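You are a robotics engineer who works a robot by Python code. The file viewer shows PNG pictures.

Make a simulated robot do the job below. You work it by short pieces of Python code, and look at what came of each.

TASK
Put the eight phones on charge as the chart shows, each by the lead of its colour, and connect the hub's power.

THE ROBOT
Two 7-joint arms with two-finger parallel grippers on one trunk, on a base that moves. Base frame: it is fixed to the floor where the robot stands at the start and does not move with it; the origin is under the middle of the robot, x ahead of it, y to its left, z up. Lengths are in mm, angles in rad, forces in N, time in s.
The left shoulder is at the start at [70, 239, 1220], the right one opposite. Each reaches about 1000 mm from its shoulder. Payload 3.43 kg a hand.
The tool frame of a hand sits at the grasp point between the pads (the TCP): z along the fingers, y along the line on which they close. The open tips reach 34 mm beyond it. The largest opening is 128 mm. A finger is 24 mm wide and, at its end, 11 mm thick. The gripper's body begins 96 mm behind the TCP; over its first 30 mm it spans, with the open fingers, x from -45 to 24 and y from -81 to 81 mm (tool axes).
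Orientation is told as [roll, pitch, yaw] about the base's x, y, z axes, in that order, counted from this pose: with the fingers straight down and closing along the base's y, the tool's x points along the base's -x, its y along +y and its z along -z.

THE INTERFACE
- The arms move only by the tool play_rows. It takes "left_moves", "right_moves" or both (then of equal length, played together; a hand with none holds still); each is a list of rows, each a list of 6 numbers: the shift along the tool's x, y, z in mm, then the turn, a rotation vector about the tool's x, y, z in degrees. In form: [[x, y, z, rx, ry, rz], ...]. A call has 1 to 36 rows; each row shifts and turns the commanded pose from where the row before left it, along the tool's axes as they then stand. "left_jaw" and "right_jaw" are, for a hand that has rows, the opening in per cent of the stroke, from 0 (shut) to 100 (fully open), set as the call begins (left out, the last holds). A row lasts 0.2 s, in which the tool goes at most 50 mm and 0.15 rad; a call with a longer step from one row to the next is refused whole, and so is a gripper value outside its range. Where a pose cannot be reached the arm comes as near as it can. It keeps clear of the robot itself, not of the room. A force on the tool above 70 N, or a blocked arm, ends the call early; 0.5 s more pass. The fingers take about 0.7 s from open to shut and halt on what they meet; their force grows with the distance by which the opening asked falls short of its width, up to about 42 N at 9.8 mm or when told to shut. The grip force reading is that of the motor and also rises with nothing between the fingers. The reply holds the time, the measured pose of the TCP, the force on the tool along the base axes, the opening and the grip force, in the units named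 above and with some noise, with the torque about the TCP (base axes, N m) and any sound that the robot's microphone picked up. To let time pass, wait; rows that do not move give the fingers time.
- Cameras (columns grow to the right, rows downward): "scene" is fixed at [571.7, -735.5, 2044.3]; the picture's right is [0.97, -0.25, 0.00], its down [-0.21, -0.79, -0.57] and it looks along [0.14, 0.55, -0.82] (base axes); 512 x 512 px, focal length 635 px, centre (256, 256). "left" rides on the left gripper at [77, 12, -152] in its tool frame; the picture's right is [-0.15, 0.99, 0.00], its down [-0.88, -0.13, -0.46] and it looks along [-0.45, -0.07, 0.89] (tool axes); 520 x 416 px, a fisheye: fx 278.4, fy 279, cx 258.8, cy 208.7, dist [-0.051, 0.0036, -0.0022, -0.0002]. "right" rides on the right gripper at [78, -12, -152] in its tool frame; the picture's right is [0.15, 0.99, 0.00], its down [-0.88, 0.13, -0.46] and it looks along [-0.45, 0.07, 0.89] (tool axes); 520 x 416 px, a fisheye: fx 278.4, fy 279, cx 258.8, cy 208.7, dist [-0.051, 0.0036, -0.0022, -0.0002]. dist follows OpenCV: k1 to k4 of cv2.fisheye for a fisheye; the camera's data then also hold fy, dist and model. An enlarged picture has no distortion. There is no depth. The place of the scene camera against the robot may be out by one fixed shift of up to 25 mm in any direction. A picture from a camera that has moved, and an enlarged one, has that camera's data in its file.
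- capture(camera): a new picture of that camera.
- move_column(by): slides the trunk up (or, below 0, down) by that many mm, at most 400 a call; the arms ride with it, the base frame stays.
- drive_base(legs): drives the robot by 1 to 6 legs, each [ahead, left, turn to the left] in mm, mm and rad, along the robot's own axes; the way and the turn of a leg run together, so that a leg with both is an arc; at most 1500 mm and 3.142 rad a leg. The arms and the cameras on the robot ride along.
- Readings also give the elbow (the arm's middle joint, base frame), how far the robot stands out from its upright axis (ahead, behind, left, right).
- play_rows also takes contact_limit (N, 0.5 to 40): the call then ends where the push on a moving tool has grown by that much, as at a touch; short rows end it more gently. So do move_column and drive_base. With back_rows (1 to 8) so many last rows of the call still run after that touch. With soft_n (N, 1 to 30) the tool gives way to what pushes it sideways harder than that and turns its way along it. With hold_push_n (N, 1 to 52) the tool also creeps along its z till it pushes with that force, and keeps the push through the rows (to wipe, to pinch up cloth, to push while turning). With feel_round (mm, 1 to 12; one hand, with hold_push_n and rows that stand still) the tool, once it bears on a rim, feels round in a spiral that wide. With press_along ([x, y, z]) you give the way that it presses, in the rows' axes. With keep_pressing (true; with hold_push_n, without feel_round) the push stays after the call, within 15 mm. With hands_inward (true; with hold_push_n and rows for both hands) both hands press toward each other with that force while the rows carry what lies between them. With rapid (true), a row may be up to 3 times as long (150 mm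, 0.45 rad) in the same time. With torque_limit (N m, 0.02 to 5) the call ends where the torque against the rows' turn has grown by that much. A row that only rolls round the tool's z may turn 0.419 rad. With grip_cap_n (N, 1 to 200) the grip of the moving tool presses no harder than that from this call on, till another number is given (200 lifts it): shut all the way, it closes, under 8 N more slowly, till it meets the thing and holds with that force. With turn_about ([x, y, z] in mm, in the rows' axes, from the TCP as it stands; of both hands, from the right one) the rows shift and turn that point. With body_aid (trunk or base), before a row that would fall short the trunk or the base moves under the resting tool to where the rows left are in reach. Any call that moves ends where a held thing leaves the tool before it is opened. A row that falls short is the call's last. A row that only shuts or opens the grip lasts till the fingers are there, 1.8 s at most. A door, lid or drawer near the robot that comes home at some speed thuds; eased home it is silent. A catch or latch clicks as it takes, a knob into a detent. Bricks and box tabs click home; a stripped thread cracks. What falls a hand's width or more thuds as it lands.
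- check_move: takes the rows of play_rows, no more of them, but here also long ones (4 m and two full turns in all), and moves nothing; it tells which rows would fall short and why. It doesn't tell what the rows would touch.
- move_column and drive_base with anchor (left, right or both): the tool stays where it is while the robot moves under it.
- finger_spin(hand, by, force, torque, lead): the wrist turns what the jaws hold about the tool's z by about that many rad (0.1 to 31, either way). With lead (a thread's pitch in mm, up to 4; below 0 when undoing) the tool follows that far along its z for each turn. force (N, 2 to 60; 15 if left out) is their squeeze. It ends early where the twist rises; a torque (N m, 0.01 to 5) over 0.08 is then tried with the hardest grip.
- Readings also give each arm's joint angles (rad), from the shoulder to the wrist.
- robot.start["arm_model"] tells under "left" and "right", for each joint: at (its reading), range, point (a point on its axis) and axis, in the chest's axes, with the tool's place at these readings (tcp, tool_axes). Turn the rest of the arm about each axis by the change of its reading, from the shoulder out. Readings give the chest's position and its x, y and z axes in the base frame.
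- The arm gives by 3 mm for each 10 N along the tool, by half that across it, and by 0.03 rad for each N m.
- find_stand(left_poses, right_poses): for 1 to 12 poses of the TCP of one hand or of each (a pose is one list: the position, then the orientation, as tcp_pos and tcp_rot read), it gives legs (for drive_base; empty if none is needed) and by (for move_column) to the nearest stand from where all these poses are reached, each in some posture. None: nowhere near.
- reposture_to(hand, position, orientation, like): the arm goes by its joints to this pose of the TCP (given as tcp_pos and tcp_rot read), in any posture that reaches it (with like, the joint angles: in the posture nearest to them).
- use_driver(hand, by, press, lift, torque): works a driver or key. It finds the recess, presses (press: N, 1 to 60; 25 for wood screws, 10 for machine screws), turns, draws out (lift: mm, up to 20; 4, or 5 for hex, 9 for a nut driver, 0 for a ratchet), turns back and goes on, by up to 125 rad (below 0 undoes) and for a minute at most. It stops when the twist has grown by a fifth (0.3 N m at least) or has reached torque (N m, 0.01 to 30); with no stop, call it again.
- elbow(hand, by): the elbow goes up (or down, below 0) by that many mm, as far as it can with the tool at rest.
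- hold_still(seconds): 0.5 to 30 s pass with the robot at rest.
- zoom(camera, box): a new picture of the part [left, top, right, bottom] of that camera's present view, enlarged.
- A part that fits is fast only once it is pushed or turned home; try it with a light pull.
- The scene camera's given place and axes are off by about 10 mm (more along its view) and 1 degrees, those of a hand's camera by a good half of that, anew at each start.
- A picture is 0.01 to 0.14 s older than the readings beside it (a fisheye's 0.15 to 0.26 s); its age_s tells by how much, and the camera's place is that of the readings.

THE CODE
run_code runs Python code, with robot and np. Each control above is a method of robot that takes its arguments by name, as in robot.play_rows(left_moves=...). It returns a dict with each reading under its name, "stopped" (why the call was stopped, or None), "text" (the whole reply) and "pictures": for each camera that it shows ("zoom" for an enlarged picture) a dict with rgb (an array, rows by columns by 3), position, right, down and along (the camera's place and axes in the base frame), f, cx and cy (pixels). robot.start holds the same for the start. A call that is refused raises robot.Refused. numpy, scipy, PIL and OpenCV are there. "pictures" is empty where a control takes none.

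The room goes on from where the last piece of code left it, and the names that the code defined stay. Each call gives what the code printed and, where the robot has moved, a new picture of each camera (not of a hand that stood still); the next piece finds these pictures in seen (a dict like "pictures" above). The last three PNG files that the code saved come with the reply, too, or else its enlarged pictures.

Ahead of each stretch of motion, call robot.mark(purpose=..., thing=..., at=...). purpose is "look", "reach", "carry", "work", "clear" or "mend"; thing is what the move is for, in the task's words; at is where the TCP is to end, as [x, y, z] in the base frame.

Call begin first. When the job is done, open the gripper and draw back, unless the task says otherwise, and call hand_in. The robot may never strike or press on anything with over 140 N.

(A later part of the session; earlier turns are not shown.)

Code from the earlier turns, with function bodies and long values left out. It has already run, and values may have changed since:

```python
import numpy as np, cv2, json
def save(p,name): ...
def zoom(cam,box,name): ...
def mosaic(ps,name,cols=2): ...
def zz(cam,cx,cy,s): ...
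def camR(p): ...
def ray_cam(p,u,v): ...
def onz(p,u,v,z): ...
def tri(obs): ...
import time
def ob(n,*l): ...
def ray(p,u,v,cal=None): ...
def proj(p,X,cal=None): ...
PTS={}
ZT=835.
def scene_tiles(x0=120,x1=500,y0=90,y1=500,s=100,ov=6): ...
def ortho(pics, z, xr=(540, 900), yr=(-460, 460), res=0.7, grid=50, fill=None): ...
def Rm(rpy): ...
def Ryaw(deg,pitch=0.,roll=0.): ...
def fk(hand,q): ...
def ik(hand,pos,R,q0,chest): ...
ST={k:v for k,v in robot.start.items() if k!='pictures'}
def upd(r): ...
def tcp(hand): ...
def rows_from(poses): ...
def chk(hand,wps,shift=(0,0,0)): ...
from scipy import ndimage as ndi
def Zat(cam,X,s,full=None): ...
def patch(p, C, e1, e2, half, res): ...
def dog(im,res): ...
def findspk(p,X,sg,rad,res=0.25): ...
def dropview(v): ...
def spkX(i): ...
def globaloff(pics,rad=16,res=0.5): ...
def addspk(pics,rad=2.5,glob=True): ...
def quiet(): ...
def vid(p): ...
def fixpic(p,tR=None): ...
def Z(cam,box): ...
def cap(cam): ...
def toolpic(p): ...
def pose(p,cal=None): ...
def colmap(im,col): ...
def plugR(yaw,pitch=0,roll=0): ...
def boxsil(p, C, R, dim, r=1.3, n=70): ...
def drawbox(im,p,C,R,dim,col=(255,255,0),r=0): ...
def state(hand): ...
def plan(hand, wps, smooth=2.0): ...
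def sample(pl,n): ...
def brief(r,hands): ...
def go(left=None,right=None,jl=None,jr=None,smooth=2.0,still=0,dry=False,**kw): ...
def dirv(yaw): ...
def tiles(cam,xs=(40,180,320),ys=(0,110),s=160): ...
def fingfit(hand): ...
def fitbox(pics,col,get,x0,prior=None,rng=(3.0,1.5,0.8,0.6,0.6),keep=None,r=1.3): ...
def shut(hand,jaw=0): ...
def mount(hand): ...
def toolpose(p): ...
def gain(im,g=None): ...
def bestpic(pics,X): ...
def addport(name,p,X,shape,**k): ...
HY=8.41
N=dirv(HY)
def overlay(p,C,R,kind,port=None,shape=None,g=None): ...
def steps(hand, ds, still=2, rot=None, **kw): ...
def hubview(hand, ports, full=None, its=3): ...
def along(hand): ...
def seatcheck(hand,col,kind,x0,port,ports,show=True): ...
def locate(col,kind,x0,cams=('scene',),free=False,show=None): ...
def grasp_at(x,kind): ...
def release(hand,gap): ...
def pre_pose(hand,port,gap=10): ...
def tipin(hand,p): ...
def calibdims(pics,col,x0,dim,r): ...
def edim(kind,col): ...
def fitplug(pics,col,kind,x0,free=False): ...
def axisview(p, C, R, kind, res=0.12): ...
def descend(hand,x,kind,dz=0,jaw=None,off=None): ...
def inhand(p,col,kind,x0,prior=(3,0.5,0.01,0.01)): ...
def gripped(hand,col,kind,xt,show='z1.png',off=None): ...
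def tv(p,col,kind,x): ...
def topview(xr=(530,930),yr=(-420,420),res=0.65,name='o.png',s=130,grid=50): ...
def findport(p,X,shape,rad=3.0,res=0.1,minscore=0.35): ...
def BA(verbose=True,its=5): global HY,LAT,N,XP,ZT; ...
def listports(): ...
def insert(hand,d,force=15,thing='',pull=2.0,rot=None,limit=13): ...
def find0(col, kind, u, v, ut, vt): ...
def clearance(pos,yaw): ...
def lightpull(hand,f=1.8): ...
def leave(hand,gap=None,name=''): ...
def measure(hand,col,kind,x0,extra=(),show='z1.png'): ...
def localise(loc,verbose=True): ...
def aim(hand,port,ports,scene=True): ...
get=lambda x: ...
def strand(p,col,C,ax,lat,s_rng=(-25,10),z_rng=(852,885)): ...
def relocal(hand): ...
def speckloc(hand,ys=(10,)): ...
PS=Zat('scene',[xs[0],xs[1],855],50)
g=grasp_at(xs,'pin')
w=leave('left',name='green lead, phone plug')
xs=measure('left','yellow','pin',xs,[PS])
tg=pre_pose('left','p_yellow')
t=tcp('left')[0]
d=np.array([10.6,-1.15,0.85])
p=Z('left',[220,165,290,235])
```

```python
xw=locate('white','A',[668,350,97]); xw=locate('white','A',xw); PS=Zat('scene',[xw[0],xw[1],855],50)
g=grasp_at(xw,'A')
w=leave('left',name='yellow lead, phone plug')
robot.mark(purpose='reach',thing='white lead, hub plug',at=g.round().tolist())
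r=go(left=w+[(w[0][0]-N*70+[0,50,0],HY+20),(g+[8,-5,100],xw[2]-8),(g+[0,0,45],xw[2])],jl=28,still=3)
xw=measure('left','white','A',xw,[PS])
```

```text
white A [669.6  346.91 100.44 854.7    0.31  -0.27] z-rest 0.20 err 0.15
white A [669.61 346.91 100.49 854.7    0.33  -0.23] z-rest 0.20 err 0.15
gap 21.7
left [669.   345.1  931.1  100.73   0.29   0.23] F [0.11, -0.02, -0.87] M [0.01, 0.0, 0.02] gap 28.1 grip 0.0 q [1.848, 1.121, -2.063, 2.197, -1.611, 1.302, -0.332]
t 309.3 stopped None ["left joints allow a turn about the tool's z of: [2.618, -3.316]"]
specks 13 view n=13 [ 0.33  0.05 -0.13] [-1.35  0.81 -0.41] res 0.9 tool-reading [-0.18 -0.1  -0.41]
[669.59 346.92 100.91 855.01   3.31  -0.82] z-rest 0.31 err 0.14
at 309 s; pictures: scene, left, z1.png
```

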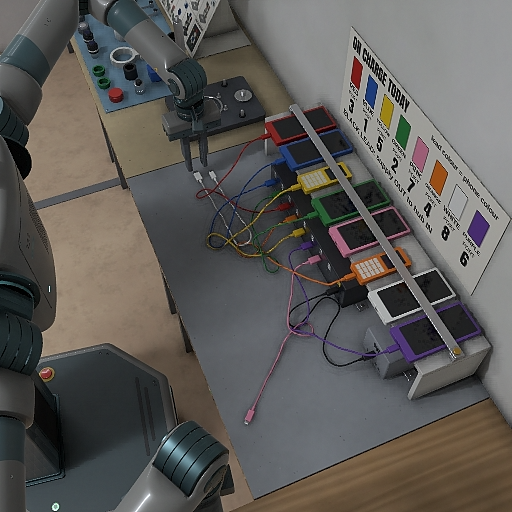

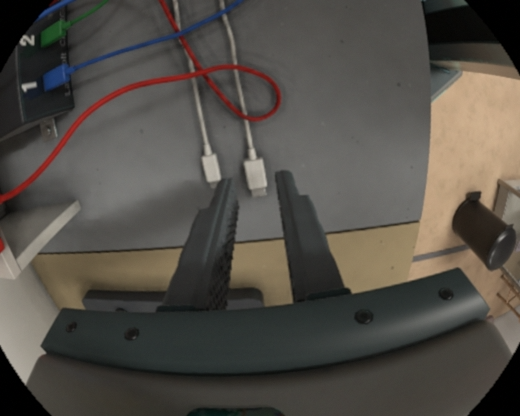

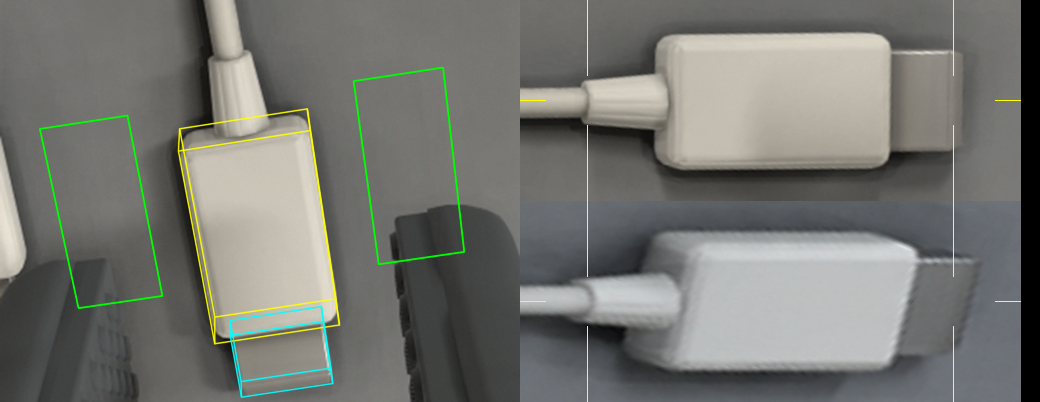

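```python
xw[3:]=[ZT+4.7,0,0]
r=descend('left',xw,'A')
x=gripped('left','white','A',xw,show='z2.png')
assert 14<ST['left_finger_gap']<15.5
t=tcp('left')[0]
robot.mark(purpose='carry',thing='white lead, drawn out from under the others',at=[630,-90,1200])
r=go(left=[(t+[-12,-4,20],104,15),([605,280,906],122,28),([590,160,908],138,30),([590,30,912],145,30),([600,-70,950],135,30),([630,-90,1200],80,30)],still=2)
T=topview(yr=(-140,420),xr=(570,900),res=0.55,s=130)
```

```text
left [670.9  343.2  885.3  100.73  -0.34   0.17] F [-0.5, 0.1, -0.2] M [0.0, 0.0, 0.05] gap 28.1 grip 0.1 q [1.749, 1.089, -2.094, 2.173, -1.716, 1.227, -0.297]
t 310.8 stopped None ["left joints allow a turn about the tool's z of: [2.618, -3.316]"]
left [670.8  342.9  885.5  100.73  -0.34   0.23] F [-0.17, 0.17, 0.06] M [-0.03, 0.03, 0.0] gap 14.8 grip 42.3 q [1.749, 1.087, -2.094, 2.173, -1.714, 1.227, -0.297]
t 311.8 stopped None ["left joints allow a turn about the tool's z of: [2.618, -3.316]"]
specks 13 view n=13 [ 0.83 -0.35  0.07] [-0.12 -0.48  0.14] res 1.7 tool-reading [-1.03 -0.61 -0.38]
in hand [-3.97 -0.   30.12  0.34] err 0.08
left [ 628.5   -92.   1199.5    80.1     0.29   -0.46] F [-0.12, 0.06, -0.11] M [0.01, -0.01, -0.01] gap 14.8 grip 41.7 q [1.95, 0.084, -1.361, 1.806, -1.154, 1.696, 0.045]
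t 317.7 stopped None ["left joints allow a turn about the tool's z of: [3.142, -4.014]"]
at 318 s; pictures: scene, left, z2.png, o.png
```

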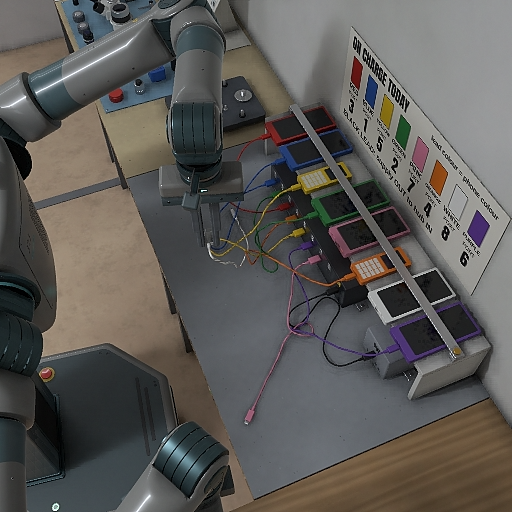

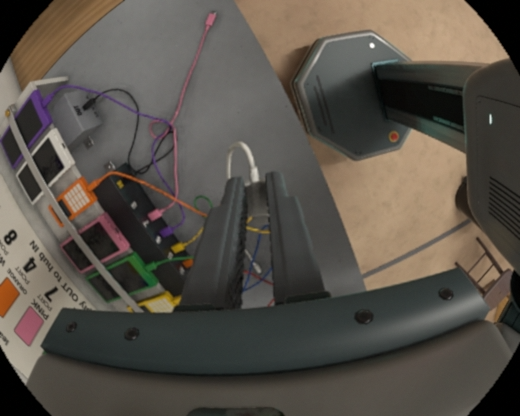

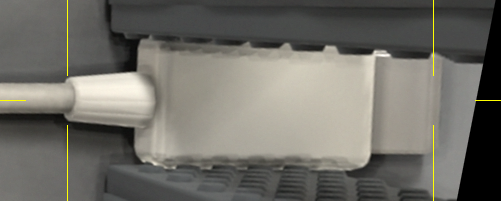

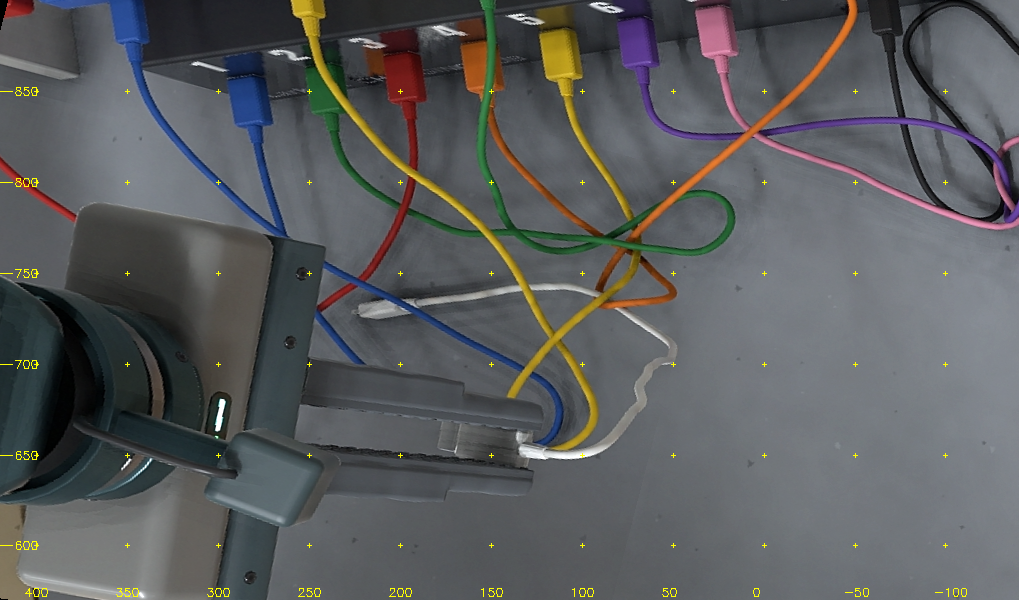

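```python
robot.mark(purpose='carry',thing='white lead, drawn out from under the others',at=[660,-50,1470])
r=go(left=[([660,-50,1470],20,26,-10)],still=2)
s=Z('scene',[170,170,330,330]); save(gain(s['rgb']),'z1.png')
```

```text
left [ 659.5   -50.6  1471.6    20.23   -9.91    0.57] F [0.05, 0.24, -0.69] M [0.02, -0.01, -0.02] gap 14.8 grip 42.2 q [2.56, 0.052, -1.641, 1.189, -0.803, 1.901, -1.583]
t 322.0 stopped None ["left joints allow a turn about the tool's z of: [1.396, -5.061]"]
at 322 s; pictures: scene, left, z1.png
```

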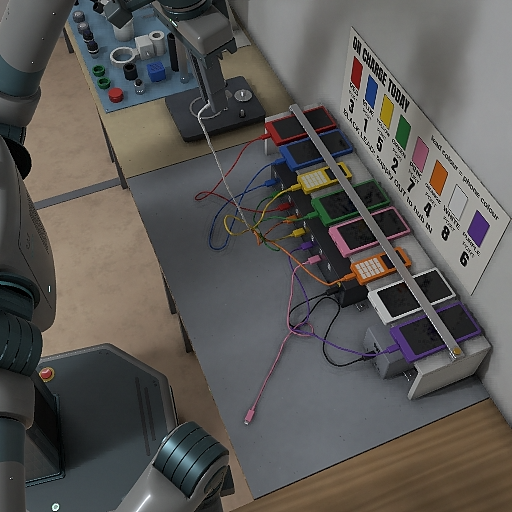

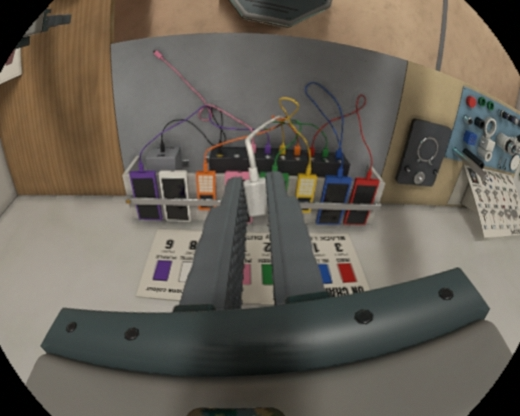

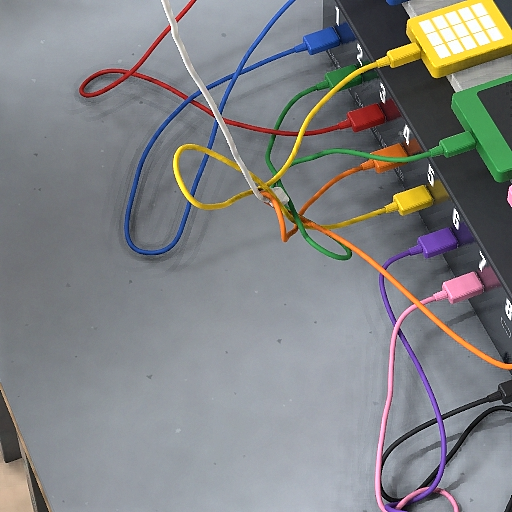

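```python
s=Z('scene',[235,212,285,262]); ql=Z('left',[262,95,312,145]); fr=cap('right'); qr=Zat('right',[735,60,930],60,fr)
mosaic([gain(s['rgb']),gain(ql['rgb']),gain(qr['rgb'])],'z1.png',3)
```

```text
at 322 s; pictures: z1.png
```

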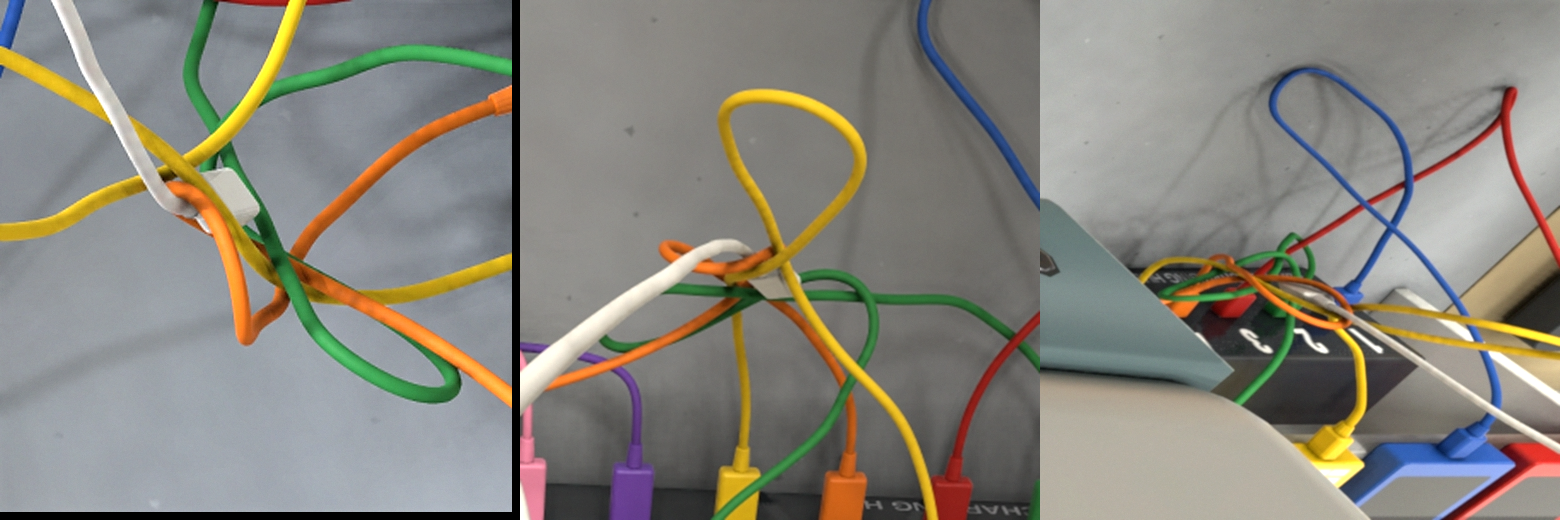

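```python
r=go(left=[([640,-60,1530],20,8,-14)],smooth=1.0,contact_limit=3)
s=Z('scene',[190,170,330,310]); save(gain(s['rgb']),'z1.png')
```

```text
left [ 640.3   -58.8  1529.5    19.94  -14.09   -0.23] F [0.2, -0.4, 0.5] M [-0.01, 0.02, -0.02] gap 14.8 grip 42.2 q [2.635, -0.016, -1.606, 1.025, -0.838, 2.004, -1.646]
t 325.1 stopped None ["left joints allow a turn about the tool's z of: [1.222, -5.061]"]
at 325 s; pictures: scene, left, z1.png
```

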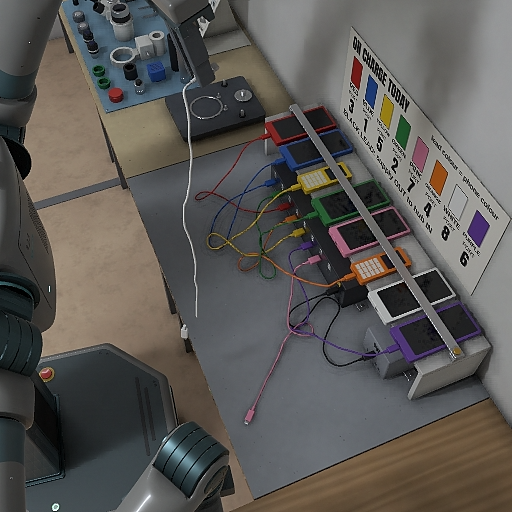

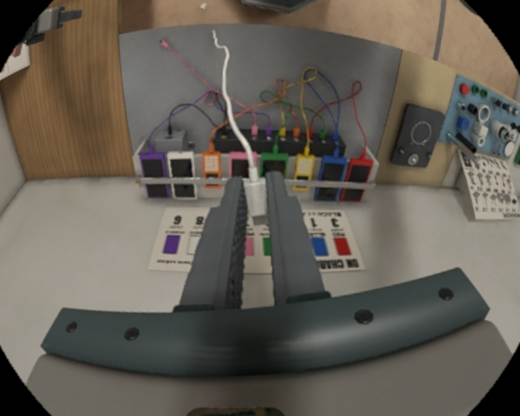

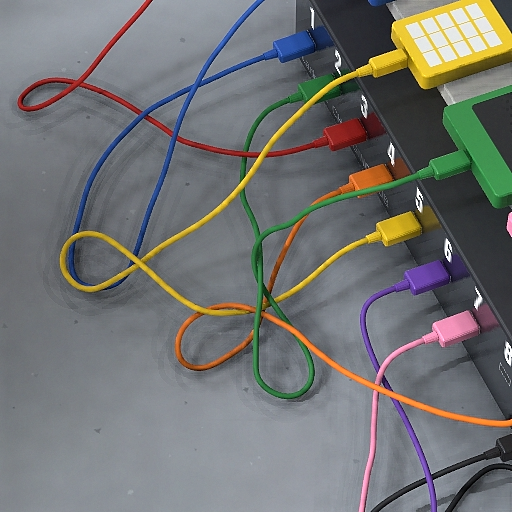

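```python
s=Z('scene',[130,200,290,360]); ql=Z('left',[190,0,310,120]); mosaic([gain(s['rgb']),gain(ql['rgb'])],'z1.png')
```

```text
at 329 s; pictures: z1.png
```

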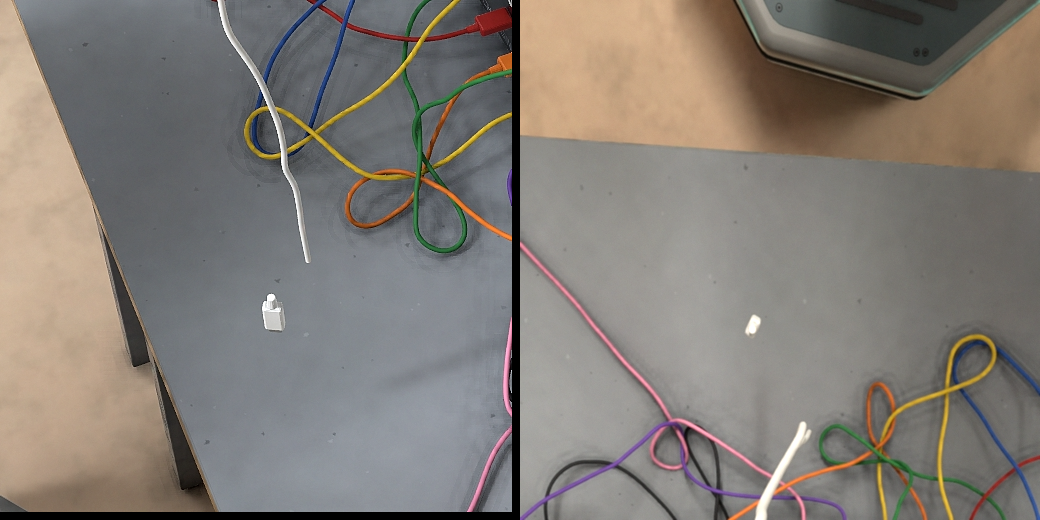

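```python
ims=[]
for i in range(6):
    s=Z('scene',[160,240,280,360]); ims.append(cv2.resize(gain(s['rgb']),(300,300),interpolation=cv2.INTER_AREA)); time.sleep(0.6)
mosaic(ims,'z1.png',6)
```

```text
at 335 s; pictures: z1.png
```

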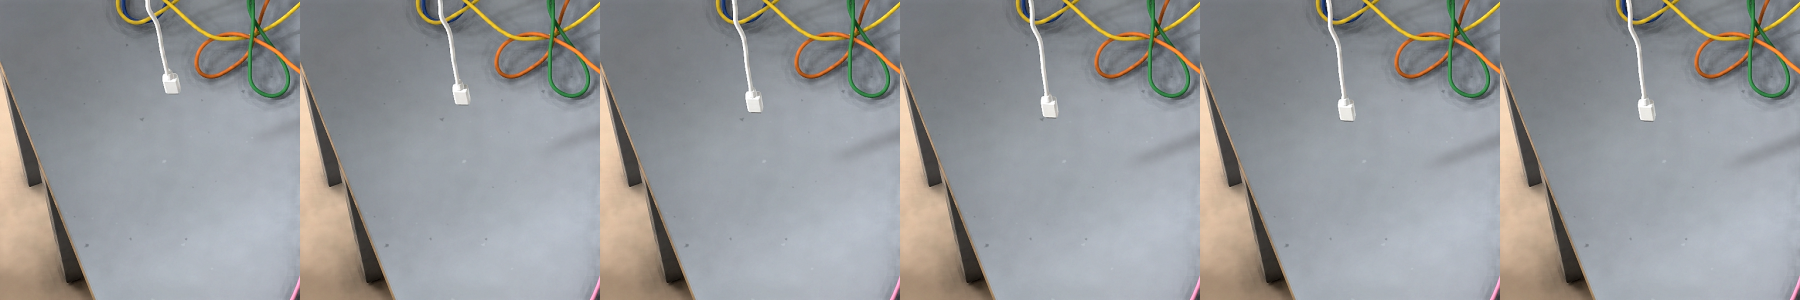

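```python
def whiteblob(p,box=None):
    g=p['rgb'].astype(float); m=(g.min(2)>np.percentile(g.min(2),99.0)*0.85)&(g.max(2)-g.min(2)<35); dt=ndi.distance_transform_edt(m); v,u=np.unravel_index(ndi.gaussian_filter(dt,2).argmax(),dt.shape); return u+.5,v+.5
s=Z('scene',[190,260,250,320]); qr=Zat('right',[600,-60,990],70); ql=Z('left',[215,40,295,120])
mosaic([gain(s['rgb']),gain(qr['rgb']),gain(ql['rgb'])],'z1.png',3)
# orange strand: best agreement of two views on planes of constant y
sv=Z('scene',[270,240,370,340]); lv=Z('left',[190,85,290,185]); Ms=[ndi.gaussian_filter(colmap(p_['rgb'],'orange'),1) for p_ in(sv,lv)]
for yy in(-100,-80,-60,-40,-20,0):
    XX,ZZ=np.meshgrid(np.arange(740,900,1.),np.arange(852,1000,1.)); W=np.stack([XX.ravel(),np.full(XX.size,yy),ZZ.ravel()],1)
    m=np.minimum(*[ndi.map_coordinates(M,proj(p_,W).T[::-1]-.5,order=1) for M,p_ in zip(Ms,(sv,lv))]); i=m.argmax(); print(W[i],round(float(m[i])))
```

```text
[ 848. -100.  950.] 79
[835. -80. 933.] 80
[760. -60. 998.] 14
[807. -40. 912.] 78
[794. -20. 904.] 77
[786.   0. 895.] 77
at 335 s; pictures: z1.png
```

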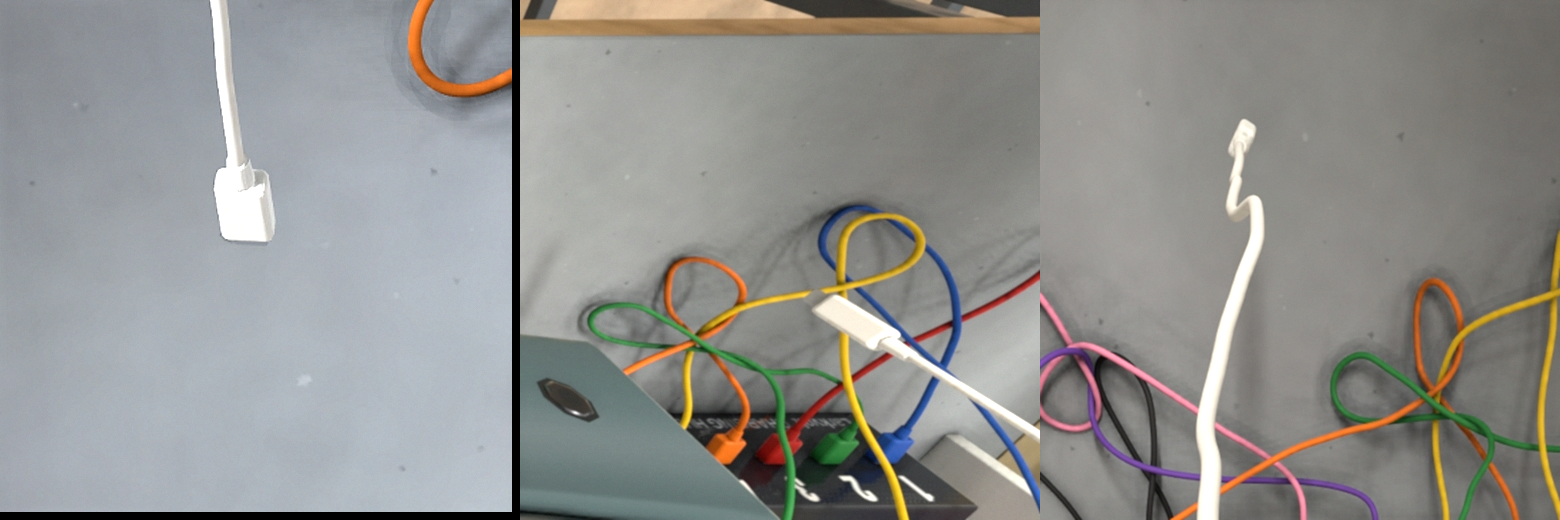

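```python
X,e=tri([(s,244,205),(qr,330,322),(ql,202,137)]); print(X,e); t=tcp('left')[0]; offv=t-X
land=np.array([603,150,ZT+19.])+offv
tg=pre_pose('left','h8'); print(land,tg)
robot.mark(purpose='carry',thing='white lead to hub port 8',at=(tg+N*19).round().tolist())
r=go(left=[(land+[0,-8,35],20,20,-14),(land+[0,-8,0],20,12,-14),(land+[0,-45,-45],20,20,-13),(land+[15,-165,-215],16,36,-9),(tg-N*25+[0,-10,135],HY,38),(tg-N*3+[0,0,50],HY,30),(tg,HY,16)],still=3)
d=aim('left','h8',['p_pink','p_white','OUT'])
```

```text
[639.99 -73.57 993.39] [0.7, 1.7, 1.4]
[ 603.31  164.77 1405.62] [855.16 -44.26 922.74]
left [853.3  -44.4  922.7    8.31   0.29  -0.  ] F [-0.11, -0.4, 0.34] M [0.03, 0.01, -0.01] gap 14.8 grip 41.9 q [1.724, 0.065, -1.991, 1.311, -1.302, 1.22, -1.831]
t 344.0 stopped None ["left joints allow a turn about the tool's z of: [1.047, -5.061]"]
[('p_pink', 0.41), ('p_white', 0.11), ('OUT', 0.44)]
view n=7 [-0.89 -0.39  1.27] [-0.78  0.19  0.97] res 0.5 tool-reading [ 0.53 -1.47 -1.68]
in hand [-3.97 -0.   30.12  0.34] port-tip [11.65  1.42  1.8 ] axis yaw/pitch -0.15 0.52
at 344 s; pictures: scene, left, z1.png
```

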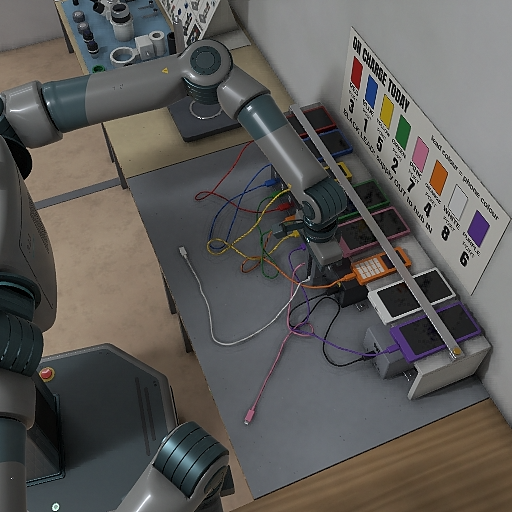

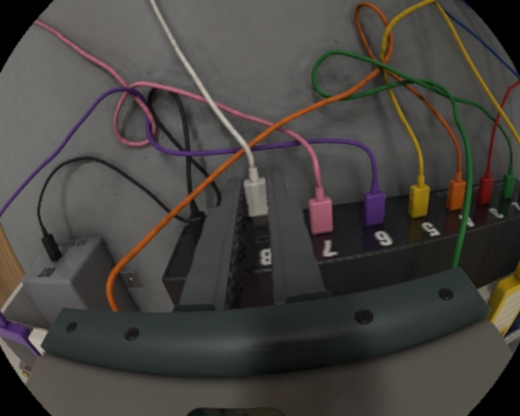

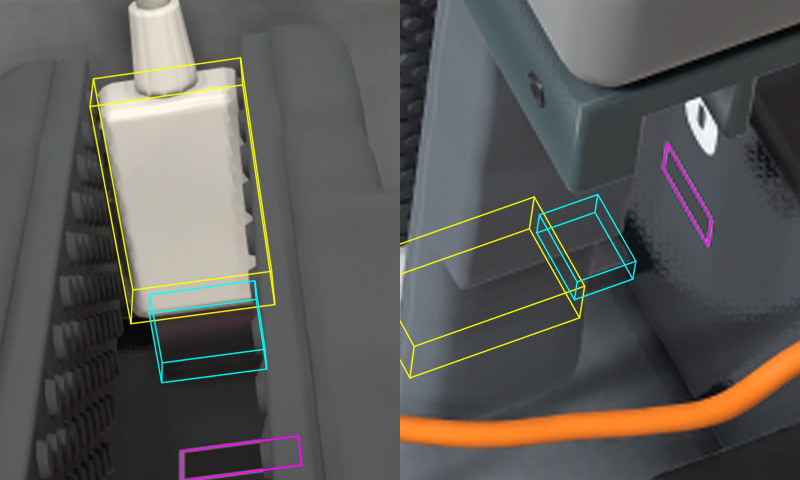

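```python
d=np.array([11.6,1.4,1.5])
ok=insert('left',d,force=17,thing='white lead into hub port 8',pull=2.6)
p=Z('left',[220,165,290,235]); save(gain(p['rgb'])[150:470,100:420],'z1.png')
xw,PW=find0('white','C',183,252,190,265); xw=locate('white','C',xw,show='z2.png')
xp,PP=find0('pink','C',249,417,256,404)
```

```text
left [868.8  -43.   922.5    8.25   0.63   0.34] F [-7.6, 1.5, -0.1] M [0.06, 0.28, 0.03] gap 14.8 grip 42.3 q [1.709, 0.052, -1.981, 1.232, -1.285, 1.25, -1.897]
t 346.1 stopped None ["left joints allow a turn about the tool's z of: [1.047, -5.061]"]
moved 15.54 -0.90 -0.20 F(n,l,z) -7.3 2.6 -0.1
left [876.6  -41.3  923.     8.19   1.32   0.4 ] F [-15.77, 0.65, 1.36] M [0.03, 0.5, 0.04] gap 14.8 grip 41.8 q [1.696, 0.045, -1.976, 1.187, -1.272, 1.267, -1.934]
t 347.4 stopped None ["left joints allow a turn about the tool's z of: [1.047, -5.236]", 'heard: snap']
moved 7.97 0.53 0.50 F(n,l,z) -15.5 3.0 1.4
travel 23.50 of 20.60
left [874.4  -41.6  924.4    8.19   0.29   0.23] F [-3.26, 1.11, 0.11] M [0.03, 0.05, 0.05] gap 14.8 grip 41.5 q [1.707, 0.054, -1.979, 1.223, -1.292, 1.248, -1.901]
t 348.5 stopped None ["left joints allow a turn about the tool's z of: [1.047, -5.061]"]
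moved -2.22 0.03 1.40 F(n,l,z) -3.1 1.6 0.1
left [874.2  -41.7  924.3    8.25  -0.06   0.17] F [1.64, 1.04, -0.8] M [0.03, -0.04, 0.02] gap 14.8 grip 42.2 q [1.709, 0.056, -1.981, 1.232, -1.297, 1.244, -1.894]
t 349.2 stopped None ["left joints allow a turn about the tool's z of: [1.047, -5.061]"]
moved -0.21 -0.07 -0.10 F(n,l,z) 1.8 0.8 -0.8
white C [589.38 124.76 100.56 854.2    0.2   -0.21] z-rest 0.20 err 0.17
white C [589.38 124.76 100.64 854.2    0.21  -0.19] z-rest 0.20 err 0.12
white C [589.42 124.52 100.57 854.2    0.21  -0.19] z-rest 0.20 err 0.11
pink C [ 646.25 -302.84 -129.19  854.2    -0.04    0.04] z-rest 0.20 err 0.11
pink C [ 646.26 -302.84 -129.16  854.2    -0.04    0.07] z-rest 0.20 err 0.11
at 349 s; pictures: scene, left, z1.png, z2.png
```

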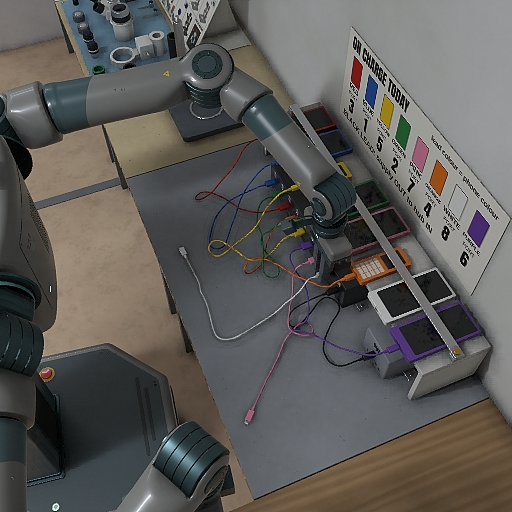

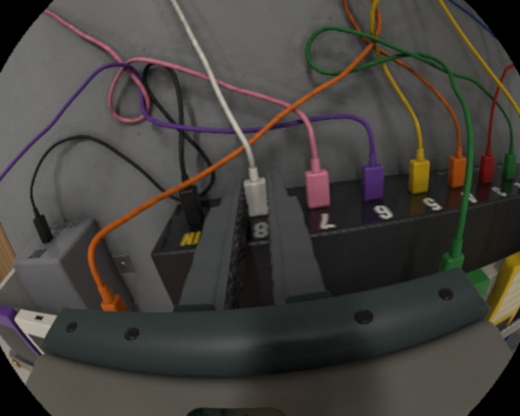

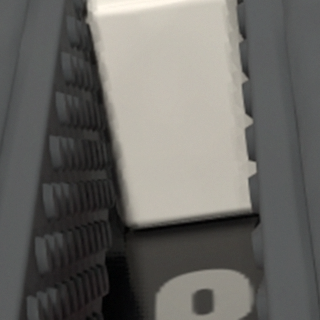

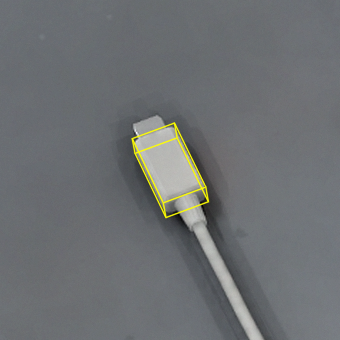

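```python
gw=grasp_at(xw,'C'); tgw=PTS['p_white']-N*22+[0,0,31]; t=tcp('left')[0]
_=go(left=[(t+[-30,0,130],HY),(gw+[0,0,60],100),(gw,100),(gw+[50,-100,130],50),(tgw-N*40,HY),(tgw+N*10,HY)],dry=True)
def ikchk(hand,pos,yw,q0):
    ch=np.array(ST['chest position']); q,e=ik(hand,np.array(pos),Ryaw(yw),np.array(q0),ch); return q,e
print(ikchk('right',gw,100,[1.6,0,-1.75,1.95,-1.6,1.39,-2.9]),ikchk('left',tgw+N*10,HY,[1.7,-0.15,-1.74,0.8,-1.34,1.53,-2.0]))
```

```text
32 rows: left hand would fall short: row 31, 32 (row 31: joint 2 at its end (1 is at the shoulder); short by 17.0 mm and 0.017 rad; no clear posture reaches the last pose from here; it does with the base 100.0 mm ahead and 0.0 to the left; it does with the tool turned by [-0.524, -0.07, 0.0] rad about the base axes; with body_aid the robot looks for a place from which the rows are in reach)
(array([ 1.54, -0.04, -1.81,  1.94, -1.68,  1.36, -2.89]), np.float64(0.0005047458529453026)) (array([ 1.62, -0.39, -1.57,  0.45, -1.53,  1.57, -2.15]), np.float64(18.60923210787503))
at 349 s; pictures: scene
```

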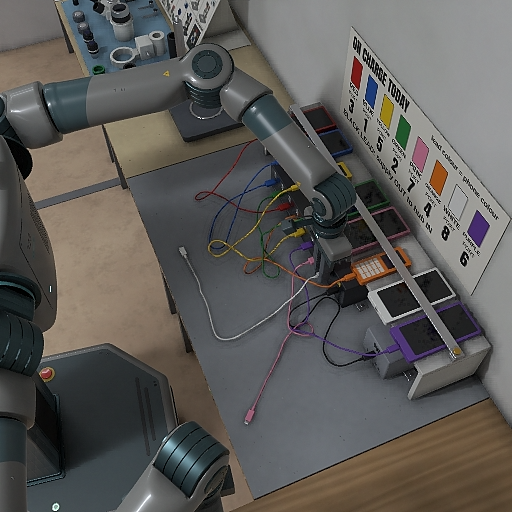

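```python
g=grasp_at(xp,'C'); t=tcp('left')[0]
w=leave('left',name='white lead, hub plug')
robot.mark(purpose='reach',thing='pink lead, phone plug',at=g.round().tolist())
r=go(left=[(t-N*10+[0,0,50],HY,25),(t-N*22+[0,0,135],HY,36),([660,430,1130],HY)],right=[(g+[-5,-20,90],xp[2]+10),(g+[0,0,45],xp[2])],jr=24,still=3)
xp=measure('right','pink','C',xp,[PP])
```

```text
gap 28.1
left [ 661.1   432.8  1127.5     8.25    0.06   -0.23] F [-0.23, 0.05, -0.02] M [0.0, -0.03, 0.01] gap 28.1 grip 0.0 q [2.272, 1.272, -1.974, 2.056, -1.271, 1.714, -2.231]
right [ 649.2  -296.    929.2  -129.03   -0.06   -0.17] F [0.4, 0.06, -0.2] M [0.01, -0.01, -0.02] gap 23.7 grip 0.0 q [1.74, 1.049, -1.944, 2.288, -1.658, 1.344, 0.342]
t 355.1 stopped None ["left joints allow a turn about the tool's z of: [0.698, -5.236]", "right joints allow a turn about the tool's z of: [2.618, -3.316]"]
specks 16 view n=16 [-0.79 -0.05 -0.19] [-0.78  1.37 -0.04] res 1.6 tool-reading [-0.09 -0.23  0.07]
[ 646.08 -303.08 -128.93  855.4    -1.8    -7.69] z-rest 1.19 err 0.10
at 355 s; pictures: scene, right, left, z1.png
```

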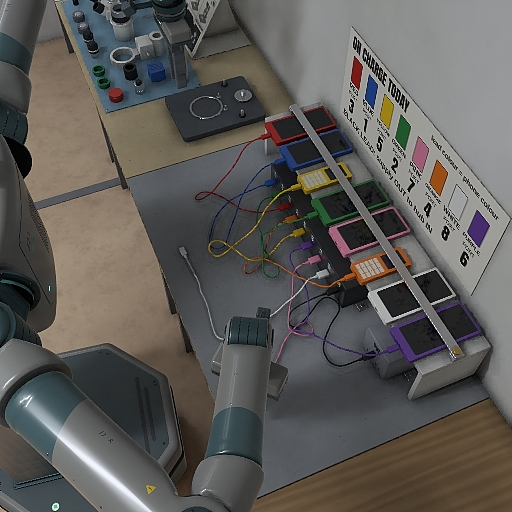

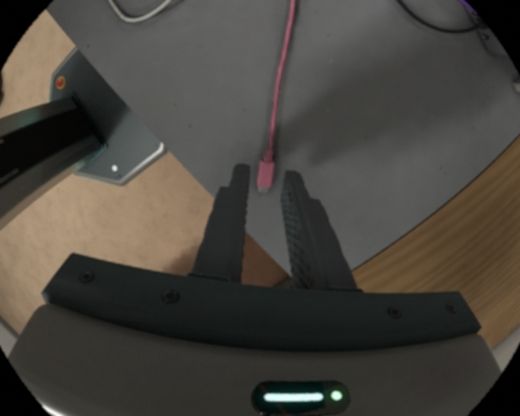

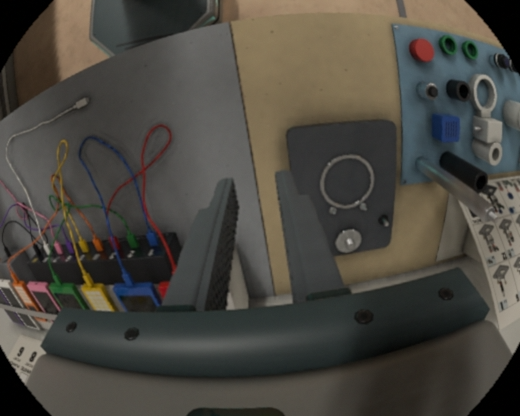

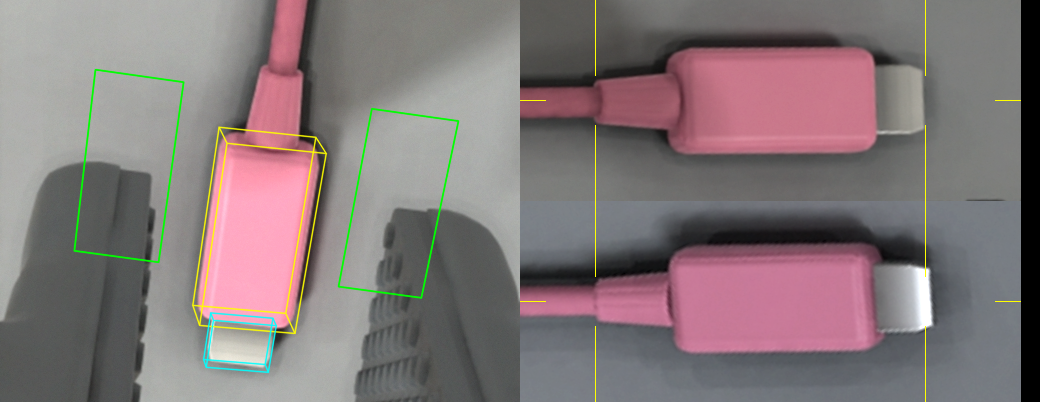

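```python
xp[3:]=[ZT+3.5+0.7,0,0]
r=descend('right',xp,'C')
x=gripped('right','pink','C',xp,show='z2.png')
assert 10.5<ST['right_finger_gap']<12
tg=pre_pose('right','p_pink'); t=tcp('right')[0]
robot.mark(purpose='carry',thing='pink lead to the pink phone',at=(tg+N*16).round().tolist())
r=go(right=[(t+[4,6,55],-122,25),([715,-130,1020],-50,40),(tg-N*40+[0,-5,6],2,32),(tg,HY,16)],still=3)
d=aim('right','p_pink',['p_white'],scene=True)
```

```text
right [ 649.7  -301.5   885.3  -129.03   -0.06    0.23] F [-0.4, 0.6, -0.3] M [0.0, 0.0, 0.03] gap 23.7 grip 0.1 q [1.676, 1.042, -2.004, 2.269, -1.761, 1.278, 0.356]
t 356.4 stopped None ["right joints allow a turn about the tool's z of: [2.618, -3.316]"]
right [ 648.7  -301.3   885.4  -129.03   -0.06    0.23] F [0.03, 0.05, 0.05] M [0.0, -0.01, -0.01] gap 10.9 grip 42.0 q [1.674, 1.04, -2.004, 2.267, -1.761, 1.278, 0.354]
t 357.4 stopped None ["right joints allow a turn about the tool's z of: [2.618, -3.316]"]
specks 19 view n=19 [ 0.11 -0.24  0.21] [-0.67 -0.07 -1.77] res 1.7 tool-reading [ 0.43 -0.26 -0.47]
in hand [-3.54 -0.   30.43  0.04] err 0.02
right [ 872.5   -31.7  1012.3     8.59   -0.06    0.  ] F [0.56, -0.02, 0.18] M [-0.02, 0.02, -0.03] gap 10.9 grip 42.8 q [1.723, 0.262, -1.717, 1.386, -1.408, 1.491, -2.185]
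t 362.5 stopped None ["right joints allow a turn about the tool's z of: [5.585, -0.698]"]
[('p_white', 0.98)]
view n=34 [ 1.   -0.56  0.35] [ 1.4  -0.38 -0.51] res 1.5 tool-reading [-0.88  0.89 -0.41]
in hand [-3.52 -0.   30.43  0.04] port-tip [10.65 -0.88  0.61] axis yaw/pitch 0.14 0.17
at 363 s; pictures: scene, right, z2.png, z1.png
```

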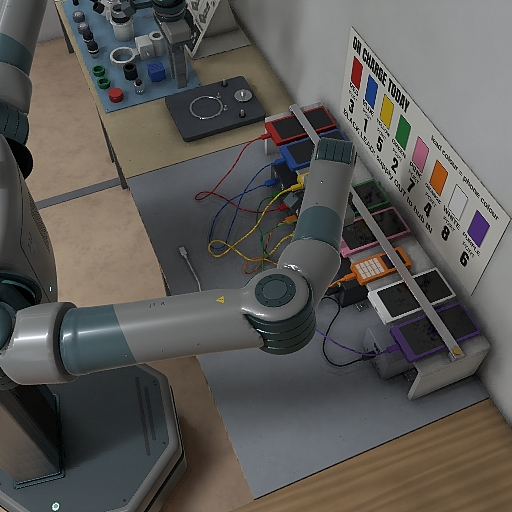

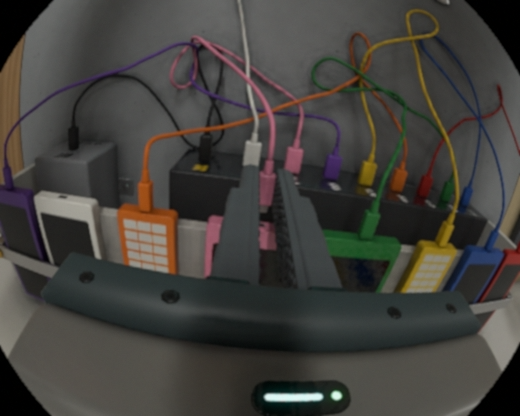

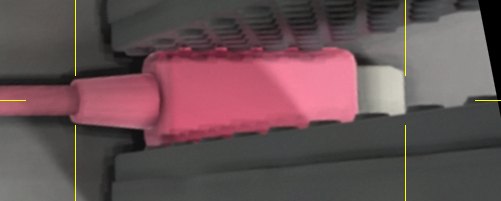

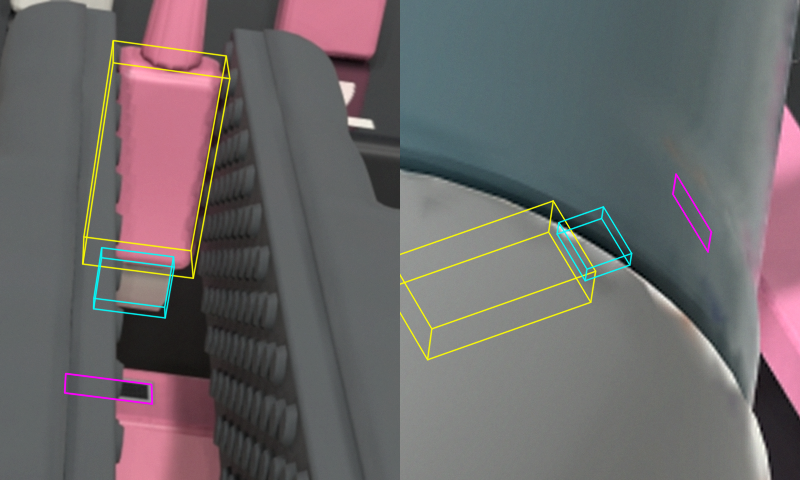

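```python
d=np.array([10.8,-0.55,0.6])
ok=insert('right',d,force=14,thing='pink lead into the pink phone',pull=2.6)
p=Z('right',[232,160,302,230]); save(gain(p['rgb'])[150:470,100:420],'z1.png')
xw=locate('white','C',xw); PW=Zat('scene',[xw[0],xw[1],855],50); gw=grasp_at(xw,'C'); t=tcp('right')[0]
_=go(right=[(t-N*18+[0,0,48],HY,25),(t-N*110+[0,25,50],HY+22),(gw+[15,-10,100],xw[2]-10),(gw+[0,0,45],xw[2]),(gw,xw[2])],dry=True)
```

```text
right [ 886.4   -28.7  1013.      8.65    0.57   -0.06] F [-9.6, -2.2, 1.5] M [-0.04, 0.25, 0.0] gap 10.9 grip 42.0 q [1.716, 0.232, -1.716, 1.3, -1.4, 1.506, -2.241]
t 364.4 stopped None ["right joints allow a turn about the tool's z of: [5.585, -0.698]"]
moved 14.19 0.92 0.70 F(n,l,z) -9.8 -0.8 1.5
STOPPED EARLY, travel 14.19 of 17.40
white C [589.42 124.5  100.72 854.2    0.2   -0.21] z-rest 0.20 err 0.11
17 rows: every row is in reach
at 364 s; pictures: scene, right, z1.png
```

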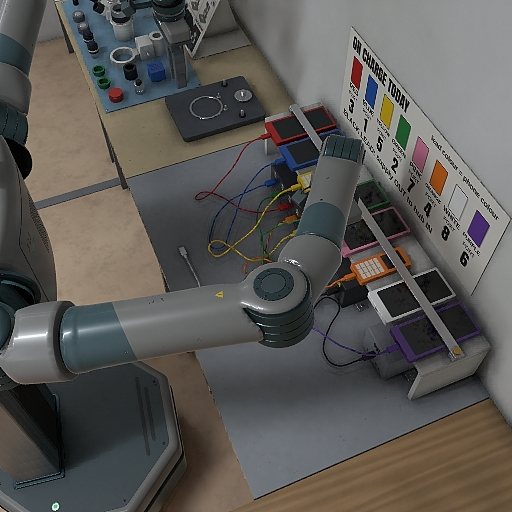

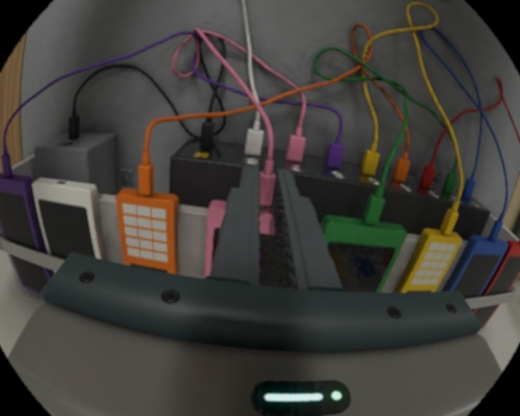

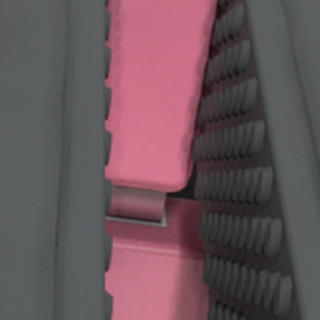

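```python
r=steps('right',[(1.7,0,0)]*4,still=2)
if 'snap' in r['text']: r=lightpull('right',2.6)
p=Z('right',[232,160,302,230]); save(gain(p['rgb'])[150:470,100:420],'z1.png')
```

```text
right [ 888.4   -28.8  1012.6     8.59    1.15   -0.11] F [-14.68, -2.71, 0.71] M [-0.1, 0.43, -0.04] gap 10.9 grip 41.8 q [1.71, 0.218, -1.714, 1.264, -1.393, 1.517, -2.264]
t 365.7 stopped None ["right joints allow a turn about the tool's z of: [5.585, -0.698]", 'heard: snap']
moved 1.96 -0.39 -0.40 F(n,l,z) -14.9 -0.5 0.7
right [ 889.9   -28.6  1013.      8.54   -0.29   -0.06] F [1.78, -0.95, 0.85] M [-0.01, -0.15, 0.02] gap 10.9 grip 42.0 q [1.717, 0.237, -1.714, 1.314, -1.414, 1.496, -2.227]
t 366.8 stopped None ["right joints allow a turn about the tool's z of: [5.585, -0.698]"]
moved 1.51 -0.02 0.40 F(n,l,z) 1.6 -1.2 0.8
at 367 s; pictures: scene, right, z1.png
```

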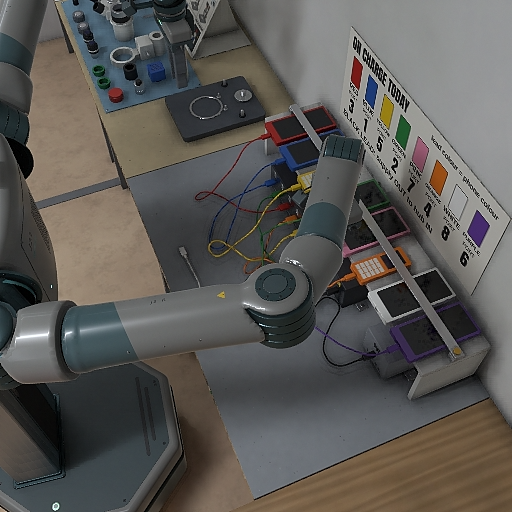

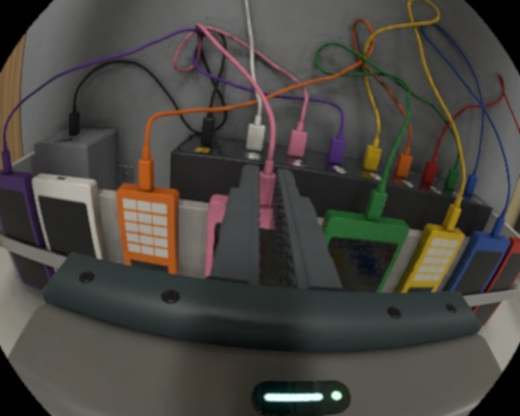

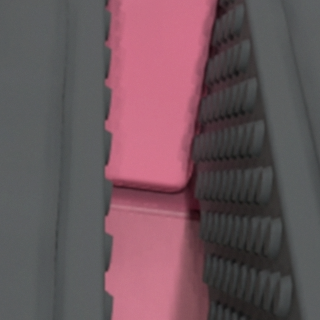

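```python
w=leave('right',name='pink lead, phone plug'); t=tcp('right')[0]
robot.mark(purpose='reach',thing='white lead, phone plug',at=gw.round().tolist())
r=go(right=w+[(t-N*110+[0,25,50],HY+22),(gw+[10,-10,105],xw[2]-10),(gw+[0,0,45],xw[2])],jr=24,still=3)
xw=measure('right','white','C',xw,[PW])
```

```text
gap 24.2
right [590.2  118.8  929.4  100.78   0.34   0.  ] F [0.04, 0.16, -0.44] M [-0.01, 0.01, 0.02] gap 24.2 grip 0.0 q [1.597, -0.024, -1.738, 1.983, -1.616, 1.41, -2.89]
t 372.3 stopped None ["right joints allow a turn about the tool's z of: [5.934, 0.0]"]
offset [0.5 0.  0. ] 2.9 5 5
specks 5 view n=5 [0.17 0.12 0.67] [-1.01  0.5   0.33] res 0.7 tool-reading [-0.14  0.25 -0.58]
[589.41 124.84 101.08 853.97   3.02  -1.66] z-rest -0.23 err 0.05
at 372 s; pictures: scene, right, z1.png
```

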